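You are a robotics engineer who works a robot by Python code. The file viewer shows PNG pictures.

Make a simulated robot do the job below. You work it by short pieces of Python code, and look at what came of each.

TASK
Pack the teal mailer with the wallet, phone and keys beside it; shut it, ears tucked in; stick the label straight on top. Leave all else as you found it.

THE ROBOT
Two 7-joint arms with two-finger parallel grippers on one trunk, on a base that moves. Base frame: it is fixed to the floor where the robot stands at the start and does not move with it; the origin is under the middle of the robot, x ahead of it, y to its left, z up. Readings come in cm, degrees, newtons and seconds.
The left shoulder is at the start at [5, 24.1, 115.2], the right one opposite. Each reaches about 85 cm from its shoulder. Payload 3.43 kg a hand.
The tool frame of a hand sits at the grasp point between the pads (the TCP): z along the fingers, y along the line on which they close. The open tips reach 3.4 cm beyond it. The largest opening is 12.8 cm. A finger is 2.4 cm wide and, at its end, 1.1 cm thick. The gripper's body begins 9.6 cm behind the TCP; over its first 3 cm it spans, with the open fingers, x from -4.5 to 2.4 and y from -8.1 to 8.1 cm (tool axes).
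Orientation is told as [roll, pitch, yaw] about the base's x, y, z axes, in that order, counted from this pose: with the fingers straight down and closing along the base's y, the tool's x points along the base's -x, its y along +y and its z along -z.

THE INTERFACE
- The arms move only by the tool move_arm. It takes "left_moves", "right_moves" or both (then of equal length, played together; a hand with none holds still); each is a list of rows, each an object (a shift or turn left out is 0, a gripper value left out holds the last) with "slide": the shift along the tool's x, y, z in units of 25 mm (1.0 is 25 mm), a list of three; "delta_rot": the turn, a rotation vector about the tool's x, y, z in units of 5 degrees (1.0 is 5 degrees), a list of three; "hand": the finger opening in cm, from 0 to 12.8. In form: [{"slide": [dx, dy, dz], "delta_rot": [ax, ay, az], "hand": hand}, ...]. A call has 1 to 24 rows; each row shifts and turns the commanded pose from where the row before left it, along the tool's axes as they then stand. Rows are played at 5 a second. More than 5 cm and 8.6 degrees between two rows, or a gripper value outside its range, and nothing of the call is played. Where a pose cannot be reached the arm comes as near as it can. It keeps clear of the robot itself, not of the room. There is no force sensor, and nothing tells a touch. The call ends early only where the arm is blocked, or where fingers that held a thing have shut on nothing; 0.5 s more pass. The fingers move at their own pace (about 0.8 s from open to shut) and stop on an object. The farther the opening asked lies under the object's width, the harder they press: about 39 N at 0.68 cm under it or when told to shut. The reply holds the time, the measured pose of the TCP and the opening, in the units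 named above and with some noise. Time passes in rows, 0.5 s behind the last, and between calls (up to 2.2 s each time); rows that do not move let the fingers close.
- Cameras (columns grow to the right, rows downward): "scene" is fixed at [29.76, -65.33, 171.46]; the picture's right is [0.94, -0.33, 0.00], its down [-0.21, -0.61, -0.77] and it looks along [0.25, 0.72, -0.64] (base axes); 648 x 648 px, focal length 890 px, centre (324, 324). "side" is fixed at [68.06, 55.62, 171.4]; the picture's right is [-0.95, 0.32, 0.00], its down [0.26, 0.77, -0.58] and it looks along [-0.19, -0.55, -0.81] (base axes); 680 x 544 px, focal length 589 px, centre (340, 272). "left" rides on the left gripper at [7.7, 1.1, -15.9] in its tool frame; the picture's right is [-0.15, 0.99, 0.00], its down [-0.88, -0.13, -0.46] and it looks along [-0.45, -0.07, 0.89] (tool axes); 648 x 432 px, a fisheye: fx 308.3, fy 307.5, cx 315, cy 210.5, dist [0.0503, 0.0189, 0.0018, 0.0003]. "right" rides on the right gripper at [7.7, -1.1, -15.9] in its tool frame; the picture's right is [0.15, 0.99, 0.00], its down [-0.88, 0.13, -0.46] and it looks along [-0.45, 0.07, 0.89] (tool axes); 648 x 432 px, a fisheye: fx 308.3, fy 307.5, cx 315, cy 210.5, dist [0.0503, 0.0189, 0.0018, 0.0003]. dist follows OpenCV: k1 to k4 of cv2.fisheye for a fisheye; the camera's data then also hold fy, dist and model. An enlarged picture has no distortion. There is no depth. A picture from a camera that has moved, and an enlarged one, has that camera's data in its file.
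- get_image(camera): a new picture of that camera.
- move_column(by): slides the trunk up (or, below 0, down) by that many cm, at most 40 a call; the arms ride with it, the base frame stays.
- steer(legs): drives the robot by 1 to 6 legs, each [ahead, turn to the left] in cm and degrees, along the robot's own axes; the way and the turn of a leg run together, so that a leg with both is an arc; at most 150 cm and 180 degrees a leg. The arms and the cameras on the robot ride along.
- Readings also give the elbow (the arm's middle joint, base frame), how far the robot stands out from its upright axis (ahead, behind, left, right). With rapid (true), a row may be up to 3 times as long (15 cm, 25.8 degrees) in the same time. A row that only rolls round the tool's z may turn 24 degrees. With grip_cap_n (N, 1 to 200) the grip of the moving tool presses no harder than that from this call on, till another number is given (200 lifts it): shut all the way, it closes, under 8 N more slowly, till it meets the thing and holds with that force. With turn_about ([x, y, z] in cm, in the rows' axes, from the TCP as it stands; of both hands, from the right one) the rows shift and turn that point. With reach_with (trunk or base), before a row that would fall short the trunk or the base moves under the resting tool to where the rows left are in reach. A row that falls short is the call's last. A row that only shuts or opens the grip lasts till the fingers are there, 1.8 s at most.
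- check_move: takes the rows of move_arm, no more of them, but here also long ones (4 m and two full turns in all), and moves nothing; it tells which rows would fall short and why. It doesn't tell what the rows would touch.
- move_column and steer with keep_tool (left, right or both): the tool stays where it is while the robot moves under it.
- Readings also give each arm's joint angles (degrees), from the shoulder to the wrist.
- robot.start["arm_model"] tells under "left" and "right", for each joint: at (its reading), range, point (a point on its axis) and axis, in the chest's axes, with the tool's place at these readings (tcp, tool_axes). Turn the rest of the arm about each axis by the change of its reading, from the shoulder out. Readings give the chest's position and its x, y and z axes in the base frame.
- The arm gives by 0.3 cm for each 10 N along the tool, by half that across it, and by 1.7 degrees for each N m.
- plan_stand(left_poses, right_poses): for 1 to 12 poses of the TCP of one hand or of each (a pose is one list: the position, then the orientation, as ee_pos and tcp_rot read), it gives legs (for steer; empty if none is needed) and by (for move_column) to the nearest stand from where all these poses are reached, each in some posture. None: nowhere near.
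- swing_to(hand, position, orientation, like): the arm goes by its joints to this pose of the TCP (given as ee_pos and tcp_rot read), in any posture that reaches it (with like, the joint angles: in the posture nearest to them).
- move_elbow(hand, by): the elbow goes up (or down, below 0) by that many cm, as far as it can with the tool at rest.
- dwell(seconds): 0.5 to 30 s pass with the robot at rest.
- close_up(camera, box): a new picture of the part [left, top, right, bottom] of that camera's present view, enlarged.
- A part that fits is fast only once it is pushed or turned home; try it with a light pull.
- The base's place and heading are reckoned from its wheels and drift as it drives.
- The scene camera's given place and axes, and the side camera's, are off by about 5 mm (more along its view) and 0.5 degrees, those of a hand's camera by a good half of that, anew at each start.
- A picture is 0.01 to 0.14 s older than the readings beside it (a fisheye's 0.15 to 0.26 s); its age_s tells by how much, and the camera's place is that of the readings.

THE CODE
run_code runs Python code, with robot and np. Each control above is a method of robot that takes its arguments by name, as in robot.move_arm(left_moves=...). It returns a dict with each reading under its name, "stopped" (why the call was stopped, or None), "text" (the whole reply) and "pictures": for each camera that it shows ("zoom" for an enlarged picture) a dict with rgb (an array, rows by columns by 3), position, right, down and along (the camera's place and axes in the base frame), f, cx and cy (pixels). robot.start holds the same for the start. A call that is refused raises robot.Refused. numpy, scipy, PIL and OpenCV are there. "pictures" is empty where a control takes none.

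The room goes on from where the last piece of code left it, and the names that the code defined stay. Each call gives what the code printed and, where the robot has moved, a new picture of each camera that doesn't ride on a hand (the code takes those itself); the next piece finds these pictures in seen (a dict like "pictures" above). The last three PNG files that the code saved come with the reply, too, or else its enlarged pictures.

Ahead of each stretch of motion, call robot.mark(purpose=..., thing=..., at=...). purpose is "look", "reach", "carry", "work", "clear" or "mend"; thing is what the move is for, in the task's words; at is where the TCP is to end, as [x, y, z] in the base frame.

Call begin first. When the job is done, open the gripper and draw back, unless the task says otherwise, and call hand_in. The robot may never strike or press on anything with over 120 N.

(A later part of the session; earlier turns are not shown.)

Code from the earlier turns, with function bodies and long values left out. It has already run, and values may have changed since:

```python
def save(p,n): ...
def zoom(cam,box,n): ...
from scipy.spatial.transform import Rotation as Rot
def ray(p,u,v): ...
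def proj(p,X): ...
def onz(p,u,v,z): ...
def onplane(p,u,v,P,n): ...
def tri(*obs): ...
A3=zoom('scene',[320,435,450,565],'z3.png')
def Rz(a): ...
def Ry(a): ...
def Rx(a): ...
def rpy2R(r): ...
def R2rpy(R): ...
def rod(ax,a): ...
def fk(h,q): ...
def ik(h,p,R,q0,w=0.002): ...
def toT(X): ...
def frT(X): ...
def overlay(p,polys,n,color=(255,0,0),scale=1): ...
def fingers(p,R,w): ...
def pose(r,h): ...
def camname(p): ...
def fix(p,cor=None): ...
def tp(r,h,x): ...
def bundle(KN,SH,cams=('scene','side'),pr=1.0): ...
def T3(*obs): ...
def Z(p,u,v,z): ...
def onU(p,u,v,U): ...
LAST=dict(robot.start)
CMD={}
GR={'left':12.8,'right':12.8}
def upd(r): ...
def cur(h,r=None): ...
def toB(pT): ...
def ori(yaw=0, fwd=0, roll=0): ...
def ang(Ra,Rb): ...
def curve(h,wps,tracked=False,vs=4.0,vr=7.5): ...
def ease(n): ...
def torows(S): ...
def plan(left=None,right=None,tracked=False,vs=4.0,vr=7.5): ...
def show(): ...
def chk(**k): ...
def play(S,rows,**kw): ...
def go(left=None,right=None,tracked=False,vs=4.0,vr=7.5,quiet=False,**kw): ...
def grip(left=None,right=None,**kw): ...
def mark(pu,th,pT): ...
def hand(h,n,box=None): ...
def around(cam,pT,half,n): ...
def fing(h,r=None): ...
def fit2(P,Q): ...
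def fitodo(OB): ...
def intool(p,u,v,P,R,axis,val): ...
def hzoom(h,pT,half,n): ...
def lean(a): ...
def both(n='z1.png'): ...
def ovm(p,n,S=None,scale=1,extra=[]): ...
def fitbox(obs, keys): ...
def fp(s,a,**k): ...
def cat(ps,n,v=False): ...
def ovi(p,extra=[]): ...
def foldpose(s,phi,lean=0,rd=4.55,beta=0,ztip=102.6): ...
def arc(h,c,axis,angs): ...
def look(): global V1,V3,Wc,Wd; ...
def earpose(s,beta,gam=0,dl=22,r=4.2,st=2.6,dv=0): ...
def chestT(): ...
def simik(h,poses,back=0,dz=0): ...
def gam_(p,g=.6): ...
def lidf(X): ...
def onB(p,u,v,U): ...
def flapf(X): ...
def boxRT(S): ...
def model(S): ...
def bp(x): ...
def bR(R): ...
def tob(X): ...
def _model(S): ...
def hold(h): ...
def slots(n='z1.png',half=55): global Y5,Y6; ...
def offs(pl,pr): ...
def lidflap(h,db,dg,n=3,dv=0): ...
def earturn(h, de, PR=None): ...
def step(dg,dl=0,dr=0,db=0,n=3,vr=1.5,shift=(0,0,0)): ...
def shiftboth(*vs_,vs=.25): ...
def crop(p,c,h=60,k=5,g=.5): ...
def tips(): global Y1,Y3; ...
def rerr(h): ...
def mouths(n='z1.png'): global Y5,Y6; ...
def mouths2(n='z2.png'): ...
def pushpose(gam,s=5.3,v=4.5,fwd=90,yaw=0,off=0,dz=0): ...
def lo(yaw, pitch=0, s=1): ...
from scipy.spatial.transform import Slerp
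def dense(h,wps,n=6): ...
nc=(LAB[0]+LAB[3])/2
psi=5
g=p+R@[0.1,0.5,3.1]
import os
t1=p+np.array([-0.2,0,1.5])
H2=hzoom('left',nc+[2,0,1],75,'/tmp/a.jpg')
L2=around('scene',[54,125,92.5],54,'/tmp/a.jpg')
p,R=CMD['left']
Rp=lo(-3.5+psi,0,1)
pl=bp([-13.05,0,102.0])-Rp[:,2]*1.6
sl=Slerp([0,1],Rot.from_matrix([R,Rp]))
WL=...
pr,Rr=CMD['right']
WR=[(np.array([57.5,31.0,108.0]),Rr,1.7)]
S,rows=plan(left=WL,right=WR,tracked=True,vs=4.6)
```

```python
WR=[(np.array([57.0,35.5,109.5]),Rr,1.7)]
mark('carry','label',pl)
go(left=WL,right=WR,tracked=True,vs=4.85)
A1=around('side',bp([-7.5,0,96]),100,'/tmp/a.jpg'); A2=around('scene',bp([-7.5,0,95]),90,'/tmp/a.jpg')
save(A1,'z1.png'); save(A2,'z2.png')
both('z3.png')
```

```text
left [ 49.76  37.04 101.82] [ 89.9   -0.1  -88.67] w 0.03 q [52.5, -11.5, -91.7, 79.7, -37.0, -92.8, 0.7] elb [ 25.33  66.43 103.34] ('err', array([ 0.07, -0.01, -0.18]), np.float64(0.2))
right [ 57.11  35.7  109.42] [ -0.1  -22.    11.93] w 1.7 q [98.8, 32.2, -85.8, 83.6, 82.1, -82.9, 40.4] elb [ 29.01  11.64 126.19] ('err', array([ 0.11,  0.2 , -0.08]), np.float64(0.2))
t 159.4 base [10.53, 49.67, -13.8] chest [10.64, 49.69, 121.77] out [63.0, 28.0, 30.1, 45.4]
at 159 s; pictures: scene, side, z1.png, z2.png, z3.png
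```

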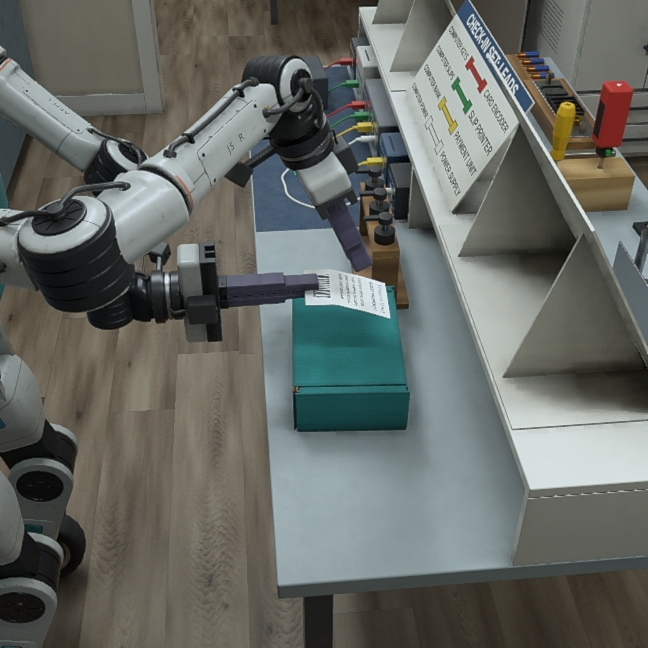

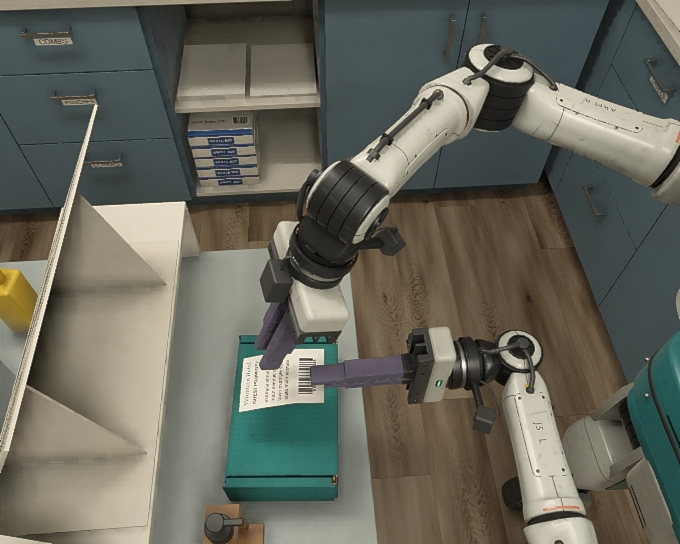

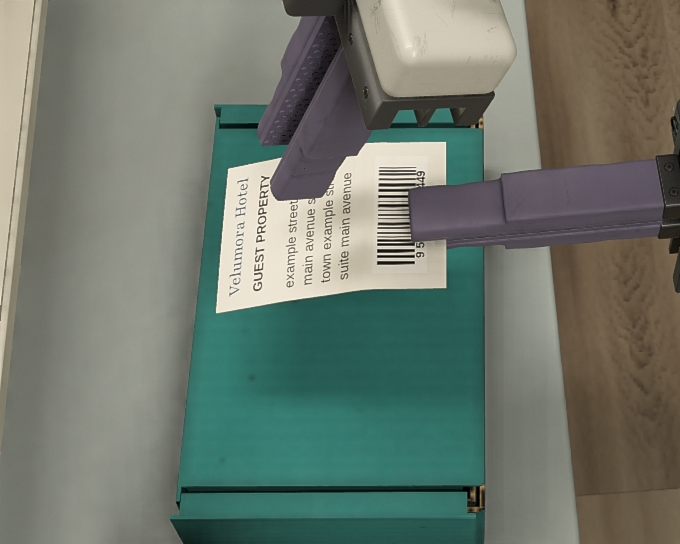

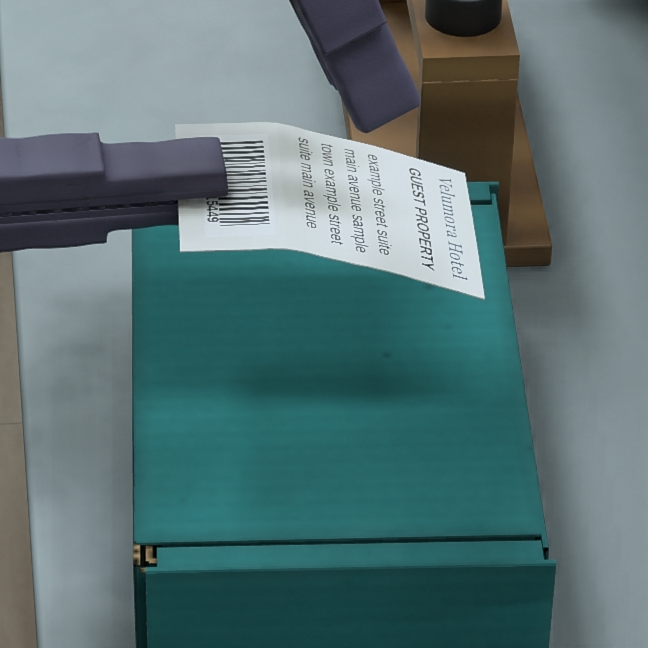

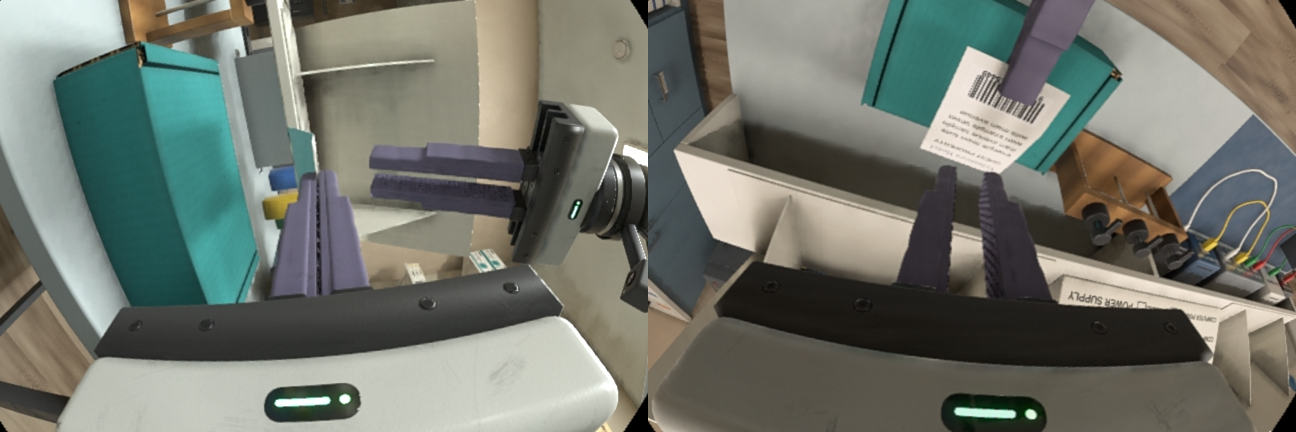

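```python
C={}
for k,a,b in [('nr',(446,142),(180,251)),('nl',(447,288),(176,125)),('fl',(217,312),(465,173)),('fr',(228,168),(484,298)),('bl',(375,289),(272,122))]:
    C[k],e=T3((A1,*a),(A2,*b)); print(k,C[k],e)
yw=lambda a,b: np.degrees(np.arctan2((b-a)[1],(b-a)[0]))
print('label yaw long',yw(C['nr'],C['fr']),yw(C['nl'],C['fl']),'short',yw(C['nr'],C['nl'])-90,yw(C['fr'],C['fl'])-90)
zt=93.12
s_=[Z(A1,*x,zt) for x in[(483,128),(484,484),(179,487),(216,128)]]; print(np.array(s_))
print('side: lid yaw',yw(s_[0],s_[1])-90,yw(s_[1],s_[2]),yw(s_[3],s_[2])-90)
c_=[Z(A2,*x,zt) for x in[(134,544),(133,232),(497,204),(543,536)]]; print(np.array(c_))
print('scene: lid yaw',yw(c_[0],c_[1])-90,yw(c_[0],c_[3]),yw(c_[3],c_[2])-90)
print(T3((A1,179,487),(A2,497,204)),T3((A1,216,128),(A2,543,536)),T3((A1,483,128),(A2,134,544)))
print('lid centre',np.mean(s_,0),'label centre',np.mean([C[k] for k in('nr','nl','fl','fr')],0))
```

```text
nr [ 51.16  33.03 101.86] [0.01, 0.01]
nl [ 51.62  40.57 101.87] [0.03, 0.03]
fl [62.46 39.86 99.38] [0.02, 0.02]
fr [62.02 32.33 99.41] [0.03, 0.03]
bl [ 55.05  40.37 101.9 ] [0.16, 0.16]
label yaw long -3.6690007848700876 -3.767783338095001 short -3.515792706376928 -3.321754503029368
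[[48.95 27.57 93.12]
 [50.37 46.91 93.12]
 [64.95 45.93 93.12]
 [63.62 26.45 93.12]]
side: lid yaw -4.185481034099141 -3.8546027905843916 -3.9339676224034577
[[48.93 27.47 93.12]
 [50.24 45.59 93.12]
 [65.02 45.96 93.12]
 [63.48 26.42 93.12]]
scene: lid yaw -4.131248266612914 -4.118277091054537 -4.481160280249611
(array([64.98, 45.93, 93.14]), [0.03, 0.03]) (array([63.55, 26.45, 93.1 ]), [0.06, 0.06]) (array([48.94, 27.54, 93.06]), [0.01, 0.01])
lid centre [56.97 36.71 93.12] label centre [ 56.82  36.45 100.63]
at 159 s; pictures: none, as the robot has not moved
```

```python
LY=-4.1; LC=np.array([56.97,36.71,93.12]); d_=Rz(LY)@[1,0,0]; n_=Rz(LY)@[0,1,0]; ez=np.array([0,0,1.0])
pc,Rc_=CMD['left']; pm=np.array([49.76,37.04,101.84]); offL=pc-pm
Hc=(C['nr']+C['nl'])/2+Rz(-3.6)@[3.7,0,0]-[0,0,0.02]
hT=Rc_.T@(Hc-pm); print('hinge in tool',hT,offL)
R_0=Rz(LY+3.6)@Rc_
def lpose(al,th):
    far=LC+5.63*d_+0.03*ez; H=far+7.57*(-np.cos(np.radians(al))*d_+np.sin(np.radians(al))*ez)
    R=rod(n_,np.radians(th))@R_0
    return (H-R@hT+offL,R,0)
WL=[lpose(19.5,0),lpose(12,15),lpose(6,26),lpose(1.2,36)]
for w in WL: print(w[0],w[1][:,2])
Rpr=ori(LY+90,10)
def rtip(x,y,h): # fingertips at label coords x (far +), y (left +), h above lid
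    return LC+x*d_+y*n_+ez*(h+1.0*np.sin(np.radians(10)))-Rpr[:,2]*3.4
WR=[(rtip(1.85,0,3.0),Rpr,1.7)]
simik('left',WL); simik('right',dense('right',[WR[0][:2],(rtip(1.85,0,-.5),Rpr)],3))
chk(left=WL,right=WR,tracked=True)
```

```text
hinge in tool [-0.61  0.    5.31] [-0.07  0.01  0.16]
[50.08 37.34 95.83] [1.   0.02 0.  ]
[49.99 37.35 96.26] [ 0.97  0.02 -0.26]
[50.22 37.33 96.44] [ 0.9   0.02 -0.44]
[50.66 37.3  96.61] [ 0.81  0.03 -0.59]
left [50.1 37.3 95.8] e0.00 [ 48. -12. -96.  71. -40. -89.   9.] elb [ 27.  16. -20.] wr [ 30. -14. -26.]
left [50.  37.3 96.3] e0.00 [ 50. -11. -87.  79. -25. -90.  -4.] elb [ 28.  16. -19.] wr [ 31. -14. -19.]
left [50.2 37.3 96.4] e0.00 [ 52. -12. -81.  81. -14. -91. -12.] elb [ 29.  16. -18.] wr [ 32. -14. -15.]
left [50.7 37.3 96.6] e0.00 [ 54. -14. -74.  79.  -5. -93. -18.] elb [ 29.  15. -17.] wr [ 35. -14. -11.]
right [ 57.6  35.7 106.2] e0.00 [ 95.  31. -85.  77.  87. -81.   9.] elb [ 32. -39.   2.] wr [ 55. -19.   7.]
right [ 58.2  35.8 102.9] e0.00 [ 91.  27. -84.  65.  92. -83. -23.] elb [ 34. -36.   1.] wr [ 58. -19.   4.]
right [58.8 36.  99.6] e0.00 [ 89.  19. -84.  50.  94. -88. -55.] elb [ 35. -32.  -0.] wr [ 62. -19.   1.]
right [58.8 36.  98.5] e0.00 [ 88.  19. -85.  50.  94. -86. -55.] elb [ 35. -32.  -1.] wr [ 62. -19.  -0.]
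right [58.8 36.  97.3] e0.00 [ 87.  19. -85.  50.  93. -85. -55.] elb [ 35. -32.  -2.] wr [ 62. -19.  -1.]
right [58.8 36.  96.1] e0.00 [ 86.  19. -85.  49.  93. -84. -56.] elb [ 35. -32.  -2.] wr [ 62. -19.  -2.]
12 rows: every row is in reach
at 159 s; pictures: scene, side
```

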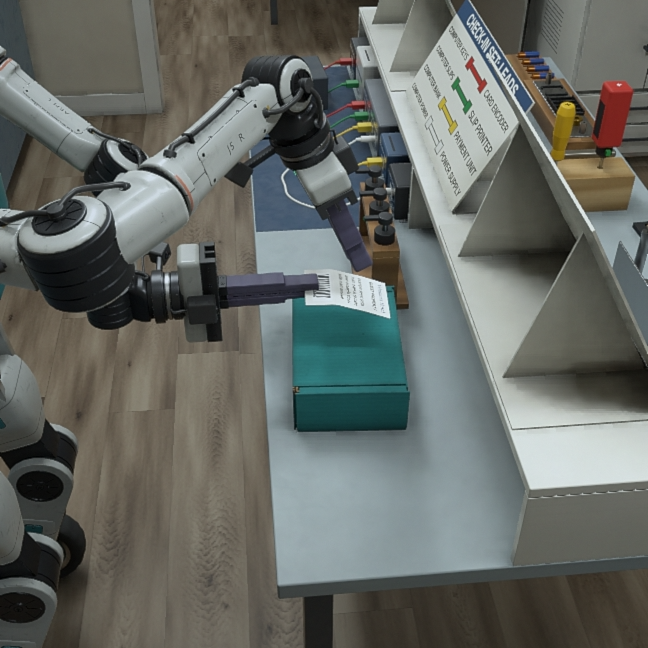

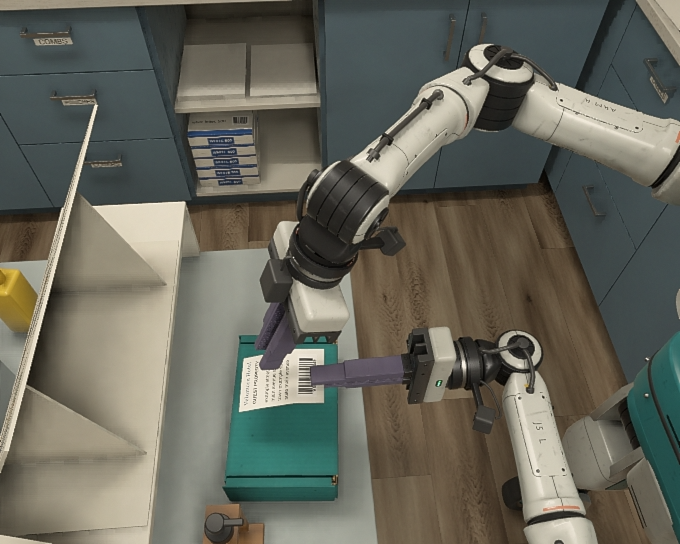

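```python
mark('carry','label',WL[-1][0])
S,rows=plan(left=WL,tracked=True,vs=1.3,vr=4.0); n=len(rows['left'])
cR=curve('right',WR,True,4,7.5); S['right']=[cR[0](x) for x in ease(n)]; rows['right']=torows(S['right'])
print(n,max(np.linalg.norm(r['delta_rot']) for r in rows['right']))
play(S,rows); show()
def lview():
    global A1,A2,A3
    A1=around('side',LC,70,'/tmp/a.jpg'); A2=around('scene',LC,70,'/tmp/a.jpg')
    cat([np.vstack([A1['rgb'],np.zeros((104,680,3))]),A2['rgb']],'z1.png')
    A3=hzoom('left',LC-2*d_,90,'/tmp/a.jpg'); A4=hzoom('right',LC,120,'/tmp/a.jpg'); cat([A3['rgb'],A4['rgb']],'z2.png')
lview()
```

```text
15 1.1366097801098207
left [50.64 37.19 96.55] [ 54.1    2.9  -90.47] w 0.03 q [53.2, -13.7, -72.5, 79.7, -5.2, -93.5, -20.0] elb [ 25.7   65.32 103.58] ('err', array([-0.02, -0.11, -0.06]), np.float64(0.5))
right [58.9  36.01 99.58] [  0.4  -10.    85.73] w 1.7 q [89.8, 18.6, -84.8, 49.0, 94.9, -88.2, -54.9] elb [ 31.96  18.42 120.99] ('err', array([ 0.13,  0.02, -0.06]), np.float64(0.4))
t 162.6 base [10.53, 49.67, -13.8] chest [10.72, 49.7, 121.04] out [68.7, 28.0, 30.3, 38.5]
at 163 s; pictures: scene, side, z1.png, z2.png
```

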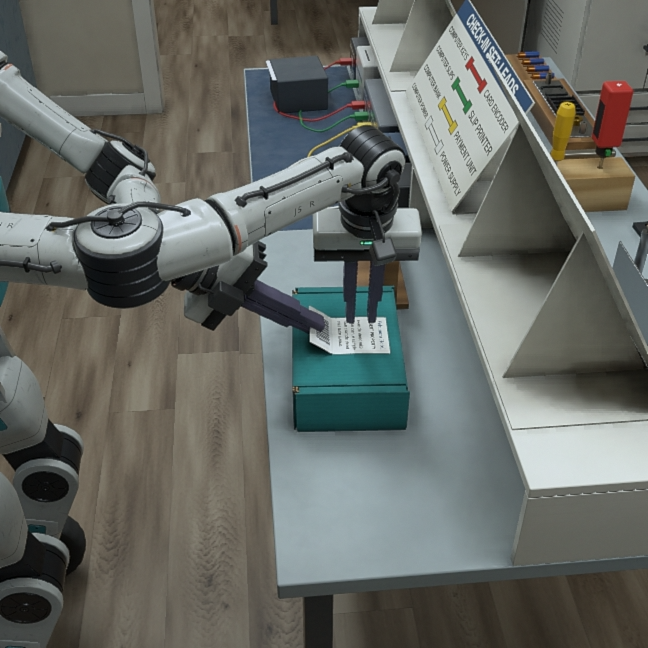

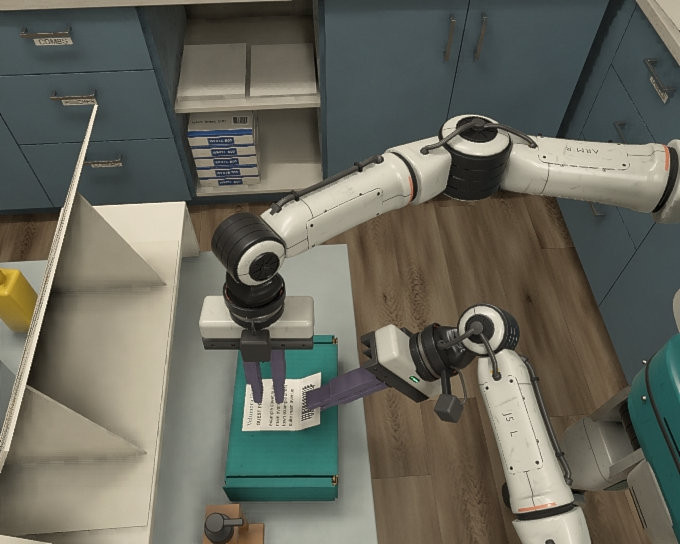

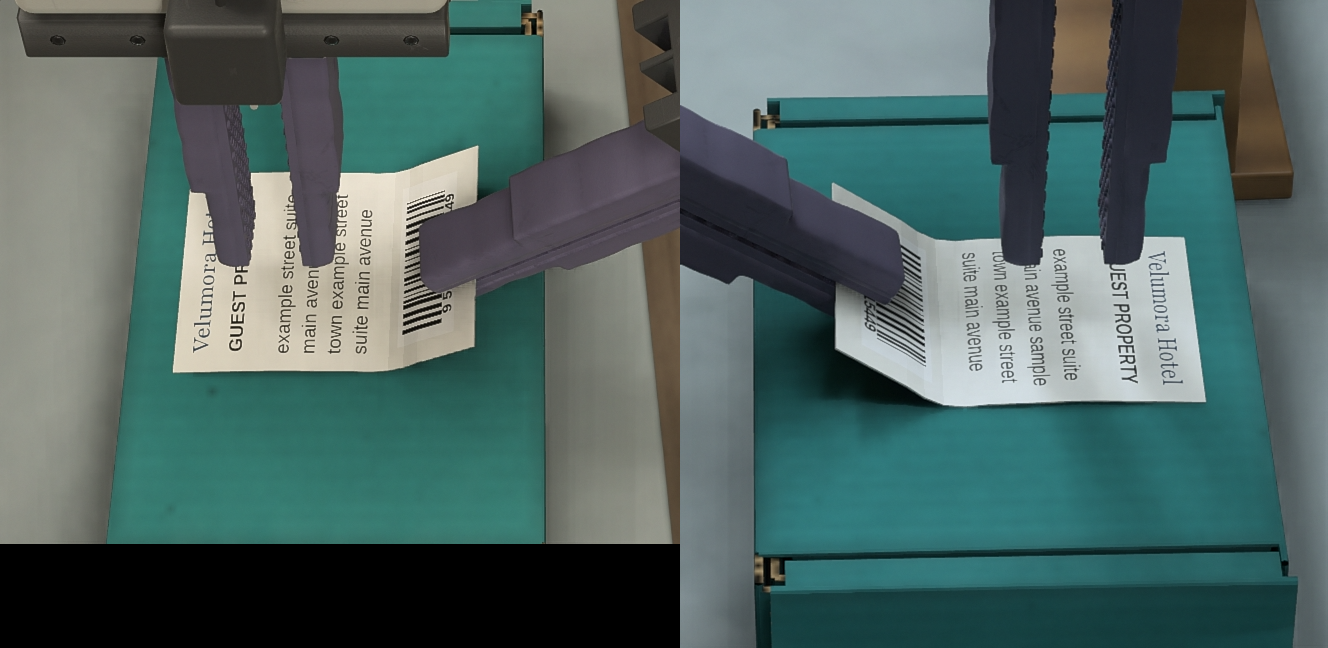

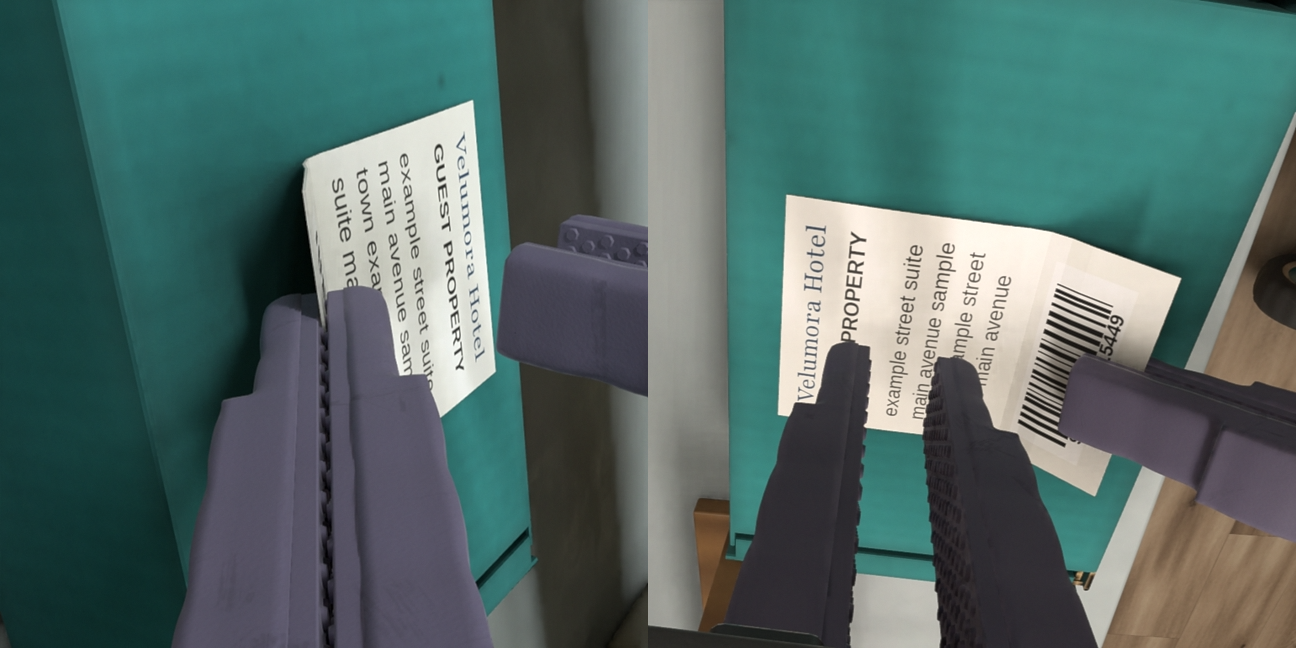

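```python
fl,e=T3((A1,173,372),(A2,504,237)); nl,e1=T3((A1,474,346),(A2,152,183)); nr,e2=T3((A1,478,146),(A2,155,349)); hl,e3=T3((A1,390,370),(A2,255,240)); fr=Z(A2,526,402,fl[2])
print(fl,fr,nl,nr,hl,e,e1,e2,e3)
ys=[yw(nl,fl),yw(nr,fr),yw(nr,nl)-90,yw(fr,fl)-90]; print(ys)
print('lid front',Z(A1,543,36,zt),Z(A1,545,540,zt),yw(Z(A1,543,36,zt),Z(A1,545,540,zt))-90)
if abs(np.mean(ys)-LY)<1.2:
    tp=rtip(1.85,0,-0.55)
    mark('work','label',tp)
    go(right=[(rtip(1.85,0,0.5),Rpr,1.7),(tp,Rpr,1.7)],tracked=True,vs=0.7)
    lview()
```

```text
[62.87 40.06 93.27] [62.32 32.48 93.27] [52.27 40.82 95.58] [51.7  33.28 95.51] [55.31 40.59 93.34] [0.01, 0.01] [0.03, 0.03] [0.03, 0.03] [0.02, 0.02]
[np.float64(-4.13257410248215), np.float64(-4.3021851161033915), np.float64(-4.378667031987732), np.float64(-4.13948843660927)]
lid front [48.93 27.64 93.12] [50.32 46.81 93.12] -4.13628357533112
left [50.65 37.17 96.42] [ 54.1    2.8  -90.47] w 0.03 q [53.1, -13.7, -72.6, 79.5, -5.2, -93.3, -19.9] elb [ 25.82  65.51 103.62] ('err', array([-0.02, -0.13, -0.19]), np.float64(0.5))
right [58.8  36.07 96.76] [  0.1  -10.1   85.53] w 1.7 q [86.9, 18.8, -84.8, 49.2, 93.4, -85.6, -55.2] elb [ 31.87  18.1  119.71] ('err', array([0.02, 0.08, 0.67]), np.float64(0.4))
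t 164.4 base [10.53, 49.66, -13.8] chest [10.71, 49.66, 121.08] out [68.6, 28.0, 30.2, 38.6]
at 164 s; pictures: scene, side, z1.png, z2.png
```

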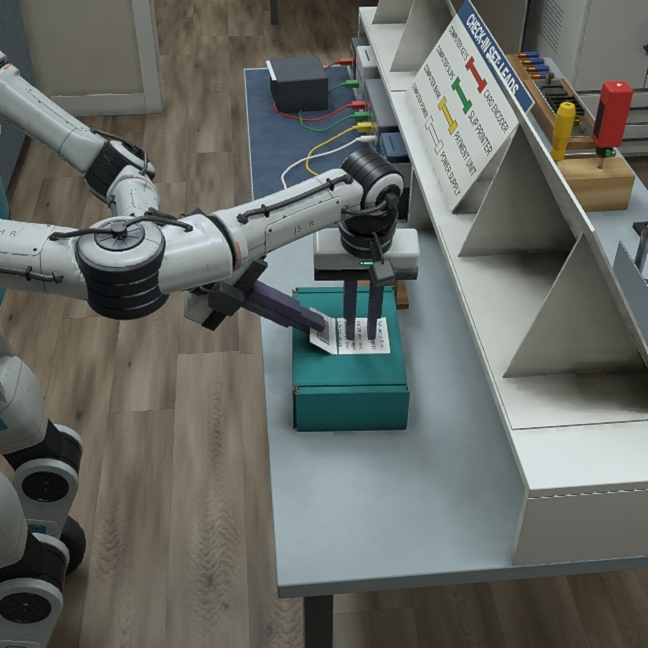

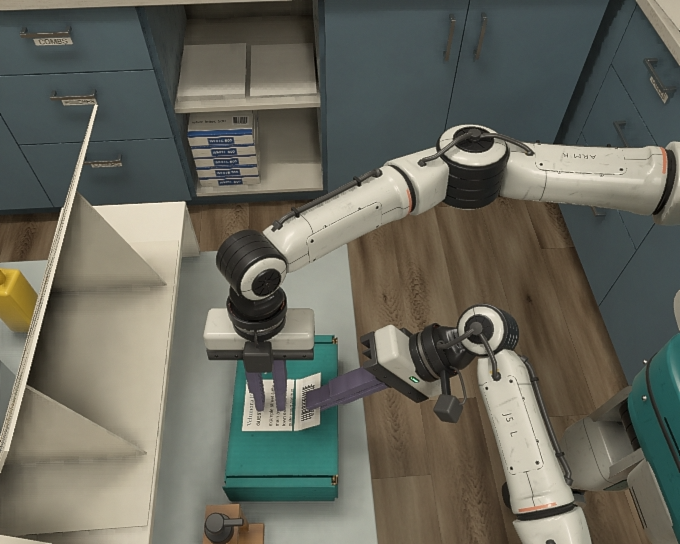

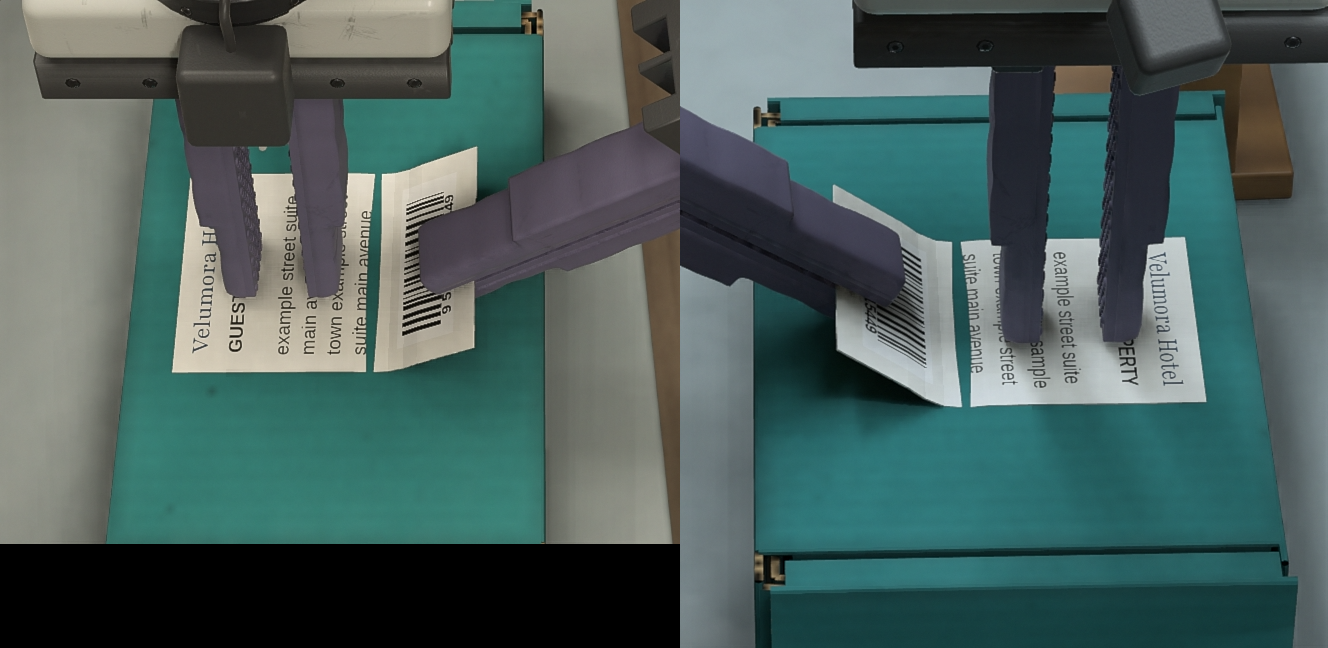

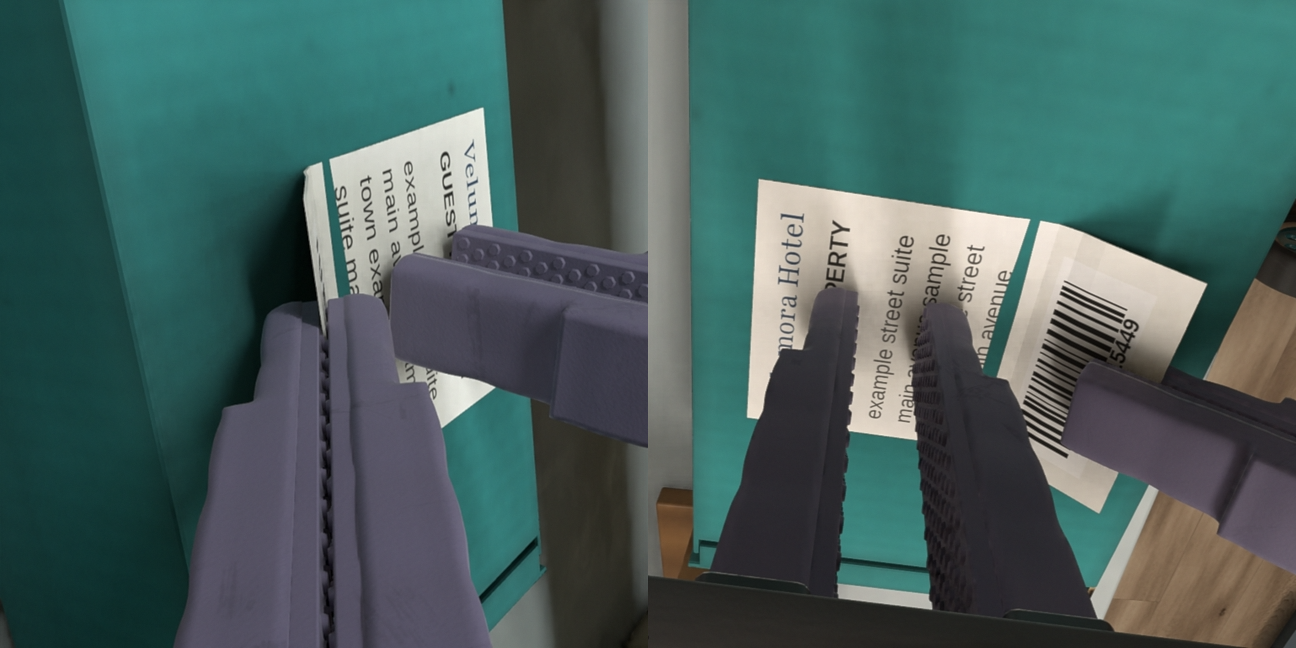

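```python
p,R=CMD['left']
t1=p-R[:,2]*3.0+R[:,1]*0.2; t2=t1+np.array([-3.5,0.5,0.8])
mark('clear','label',t2)
grip(left=0.6)
go(left=[(t1,R,0.6),(t2,R,1.7)],tracked=True,vs=1.2)
lview()
```

```text
grip 0.65 1.68 None
left [44.66 37.59 99.12] [ 54.6    2.6  -90.27] w 1.55 q [52.9, -13.0, -76.1, 92.1, -5.0, -105.3, -17.3] elb [ 25.59  65.67 103.96] ('err', array([-0.19, -0.11, -0.21]), np.float64(0.7))
right [58.78 36.07 96.73] [  0.   -10.    85.63] w 1.68 q [86.7, 18.8, -84.9, 49.3, 93.2, -85.3, -55.1] elb [ 32.03  18.29 119.67] ('err', array([0.01, 0.08, 0.64]), np.float64(0.3))
t 167.6 base [10.53, 49.67, -13.8] chest [10.64, 49.72, 121.23] out [68.6, 28.0, 30.2, 38.6]
at 168 s; pictures: scene, side, z1.png, z2.png
```

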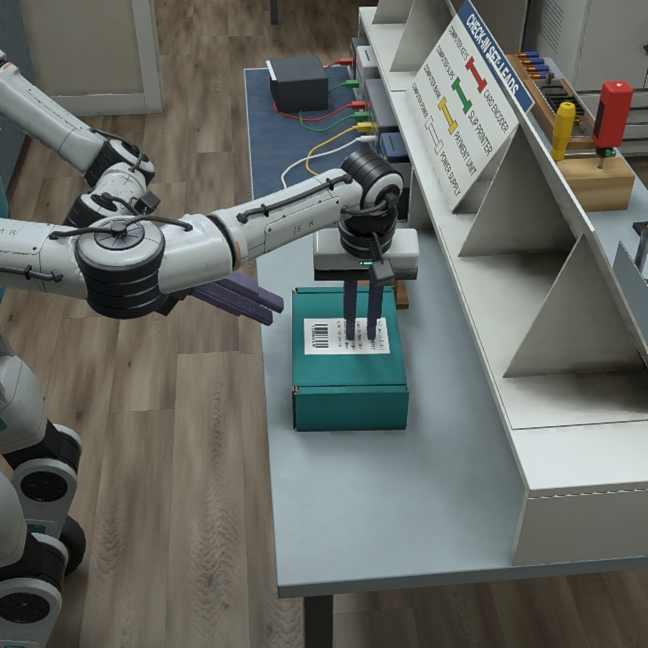

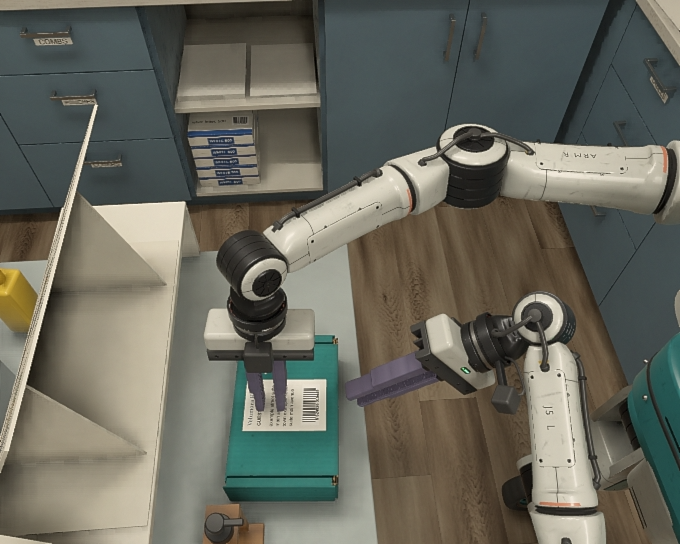

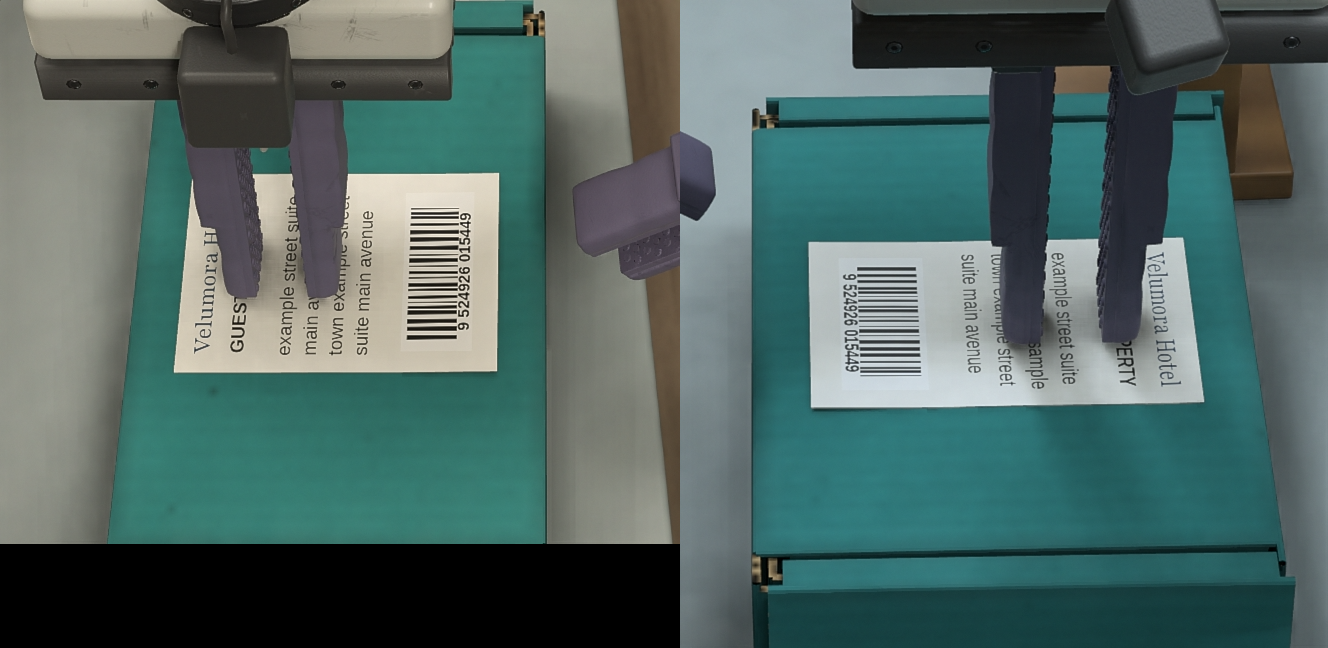

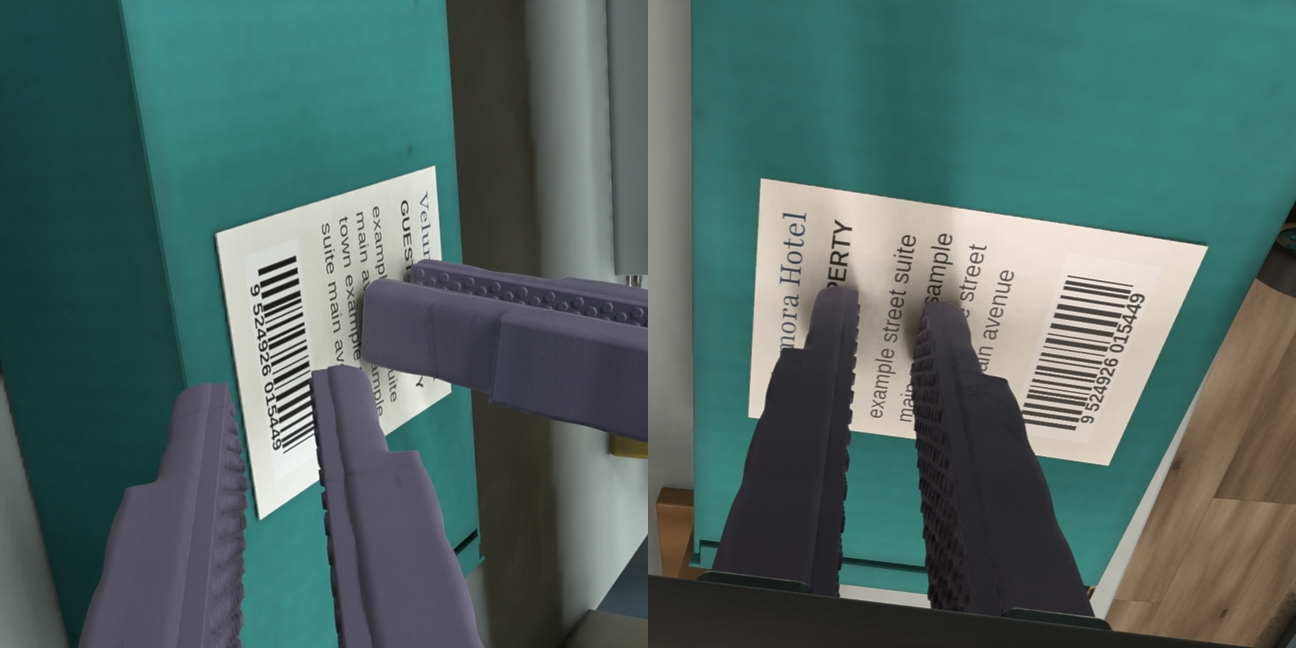

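```python
LC=np.array([57.05,36.6,93.12])
tp=rtip(0,1.9,-0.6)
mark('work','label',tp)
restL=np.array([38.0,66.0,106.0]); RrL=lo(-5,36,1)
Sa,_=plan(right=[(rtip(1.8,0.1,0.9),Rpr,1.7)],tracked=True,vs=0.8)
seq=[s for s in Sa['right']]
# hop while opening, then press
for t,h,gv in [(0.25,1.5,7.2),(0.6,1.7,7.2),(0.88,1.6,7.2),(1,1.25,7.2),(1,0.8,7.2),(1,0.3,7.2),(1,-0.2,7.2),(1,-0.6,7.2)]:
    seq.append((rtip(1.8*(1-t),0.1+1.8*t,h),Rpr,gv))
n=len(seq)-1
cL=curve('left',[(restL,RrL,6.0)],True,4,7.5)
S={'right':seq,'left':[cL[0](x) for x in ease(n)]}; rows={h:torows(s) for h,s in S.items()}
print(n,max(np.linalg.norm(r['slide']) for r in rows['left']))
play(S,rows); show(); lview()
```

```text
11 1.298868650533608
left [ 39.27  60.74 104.17] [ 54.     0.3  -94.07] w 5.53 q [47.0, 27.9, -59.8, 144.0, 9.8, -112.9, -25.3] elb [ 22.78  87.63 102.64] ('err', array([ 1.27, -5.26, -1.83]), np.float64(1.0))
right [57.17 37.98 96.97] [ 0.   -9.9  85.83] w 7.13 q [87.4, 20.1, -86.4, 56.5, 94.0, -84.4, -49.5] elb [ 31.7   17.65 119.78] ('err', array([0.03, 0.08, 0.93]), np.float64(0.1))
t 170.7 base [10.53, 49.67, -13.8] chest [10.61, 49.71, 121.04] out [67.0, 28.0, 44.1, 39.3]
at 171 s; pictures: scene, side, z1.png, z2.png
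```

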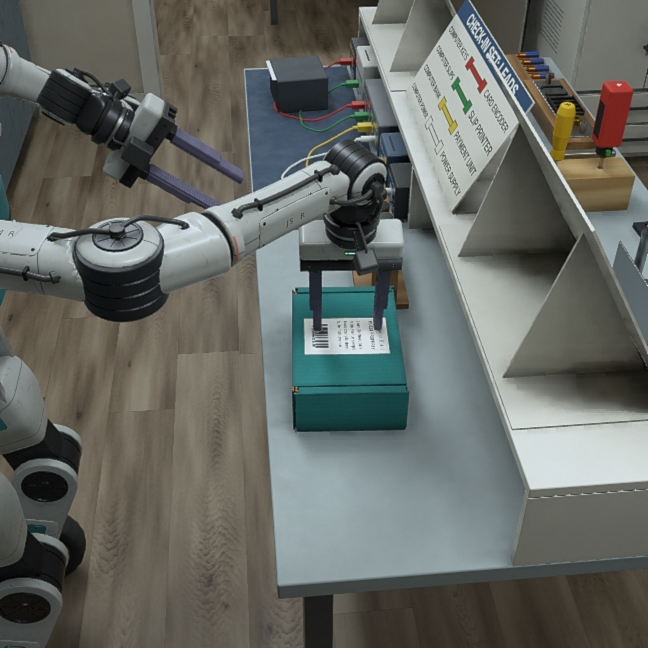

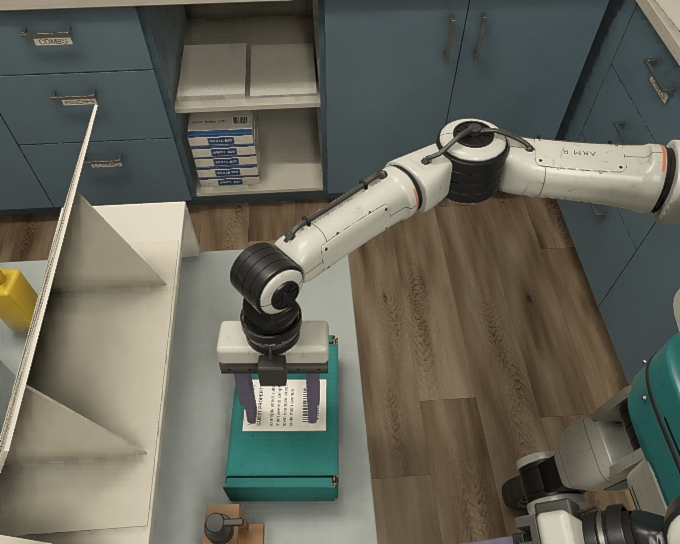

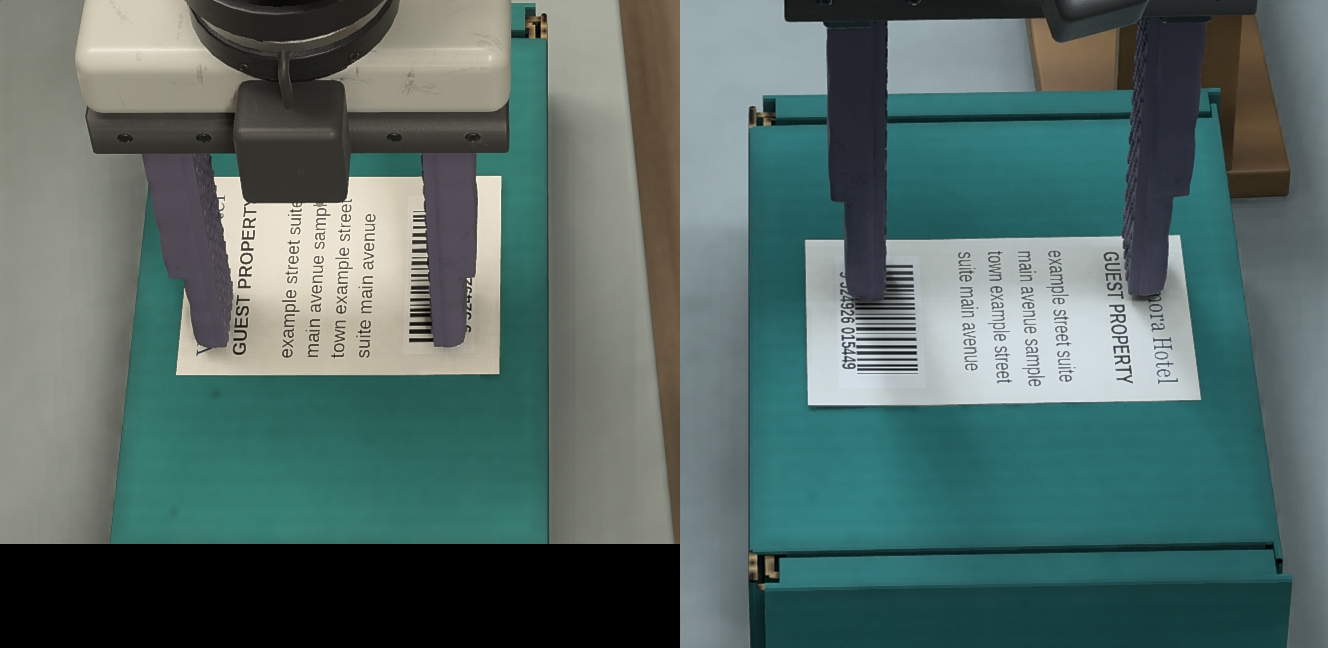

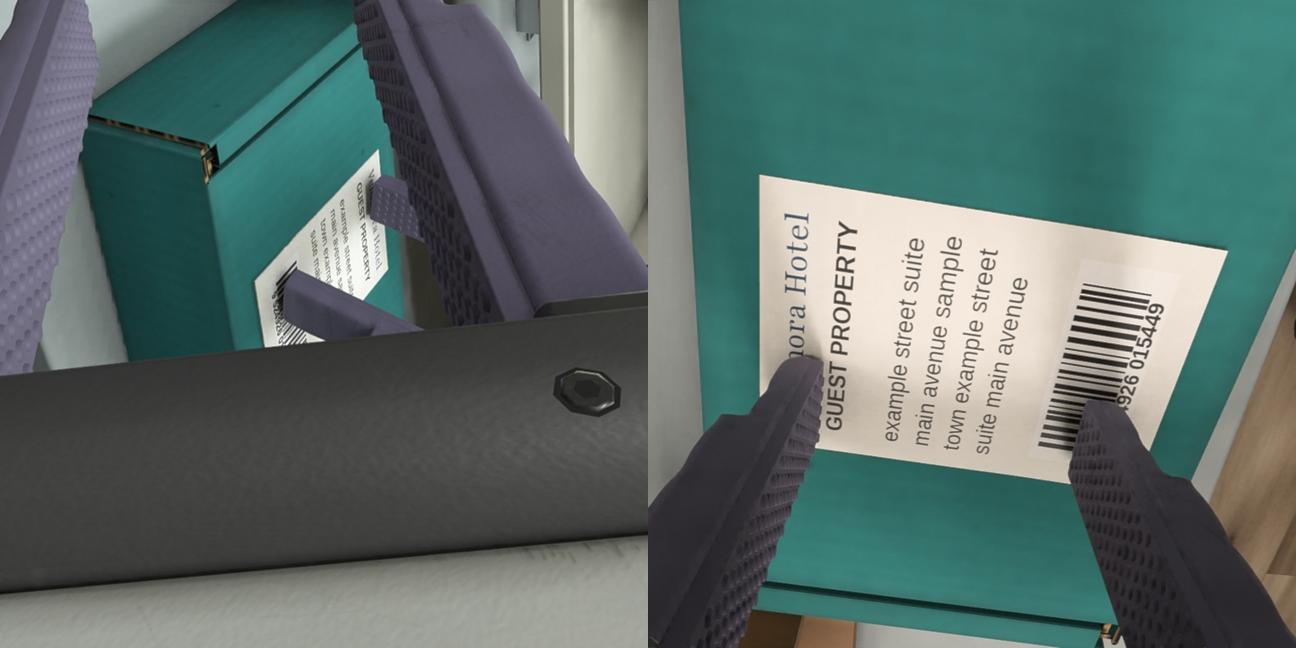

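```python
print(LAST['text'][:900])
for s in seq[-4:]: print(s[0])
print(cur('right')[0])
```

```text
t: 170.7
left_ee_pos: [54.61, 49.27, 104.18]
left_tcp_rot: [54.0, 0.3, -108.4]
left_gripper_width: 5.53
left_joint angles: [47.0, 27.9, -59.8, 144.0, 9.8, -112.9, -25.3]
left_elbow: [45.29, 79.4, 102.65]
left hand out of reach, approached as far as the arm can: row 9 (row 9: joint 4 at its end (1 is at the shoulder); short by 2.1 cm and 0.0 degrees)
right_ee_pos: [66.32, 22.79, 96.98]
right_tcp_rot: [0.0, -9.9, 71.5]
right_gripper_width: 7.13
right_joint angles: [87.4, 20.1, -86.4, 56.5, 94.0, -84.4, -49.5]
right_elbow: [36.61, 9.39, 119.79]
left joints allow a turn about the tool's z of: [240.0, -130.0]
right joints allow a turn about the tool's z of: [220.0, -120.0]
trunk travel left (down, up): [-38.3, 1.8]
robot x, y, heading: [10.53, 49.67, -13.8]
stands out: [67.0, 28.0, 44.1, 39.3]
chest position: [10.61, 49.71, 121.04]
chest axes: [[0.9707, -0.2405, 0.0], [0.2405, 0.9707, 0.0], [
[57.14 37.91 97.44]
[57.14 37.91 96.94]
[57.14 37.91 96.44]
[57.14 37.91 96.04]
[57.17 37.98 96.97]
at 171 s; pictures: none, as the robot has not moved
```

```python
CMD['left']=cur('left'); GR['left']=5.5
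CMD['right']=seq[9][:2]; print(CMD['right'][0])
mark('work','label',rtip(0,1.9,-0.6))
s1=[seq[9]]+[(rtip(0,1.9,h),Rpr,7.2) for h in(-0.2,-0.6)]
play({'right':s1},{'right':torows(s1)}); show()
mark('work','label',rtip(0,-1.5,-0.6))
s2=[s1[-1]]+[(rtip(0,y,h),Rpr,7.2) for y,h in[(1.9,0.2),(1.7,0.9),(0.8,1.3),(-0.5,1.3),(-1.35,0.9),(-1.5,0.35),(-1.5,-0.2),(-1.5,-0.6)]]
play({'right':s2},{'right':torows(s2)}); show(); lview()
restR=np.array([42.0,22.0,110.0]); RrR=ori(45,15)
chk(right=[(rtip(0,-1.6,4),Rpr,7.2),(restR,RrR,7.2)],tracked=True)
```

```text
[57.14 37.91 96.94]
left [ 39.24  60.76 104.37] [ 54.1    0.3  -94.17] w 5.53 q [46.9, 27.9, -59.9, 143.9, 9.6, -112.6, -25.3] elb [ 22.6   87.72 102.78] ('err', array([-0.03,  0.02,  0.2 ]), np.float64(0.1))
right [57.16 37.94 96.77] [ -0.1  -10.1   85.73] w 7.13 q [87.0, 20.0, -86.2, 56.1, 93.7, -84.1, -49.7] elb [ 31.84  17.84 119.67] ('err', array([0.02, 0.03, 0.73]), np.float64(0.2))
t 171.4 base [10.53, 49.67, -13.8] chest [10.62, 49.68, 121.13] out [67.0, 28.0, 44.1, 39.2]
left [ 39.25  60.75 104.37] [ 54.1    0.3  -94.17] w 5.53 q [46.9, 27.9, -59.9, 143.9, 9.6, -112.6, -25.3] elb [ 22.83  87.44 102.87] ('err', array([-0.02,  0.01,  0.2 ]), np.float64(0.1))
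right [56.86 34.44 96.76] [ -0.1  -10.    85.63] w 7.16 q [86.3, 25.0, -85.0, 59.1, 93.0, -85.0, -51.6] elb [ 30.62  15.01 119.21] ('err', array([-0.04, -0.07,  0.72]), np.float64(0.3))
t 173.3 base [10.53, 49.66, -13.8] chest [10.62, 49.67, 121.13] out [66.7, 28.0, 44.1, 41.8]
9 rows: every row is in reach
at 173 s; pictures: scene, side, z1.png, z2.png
```

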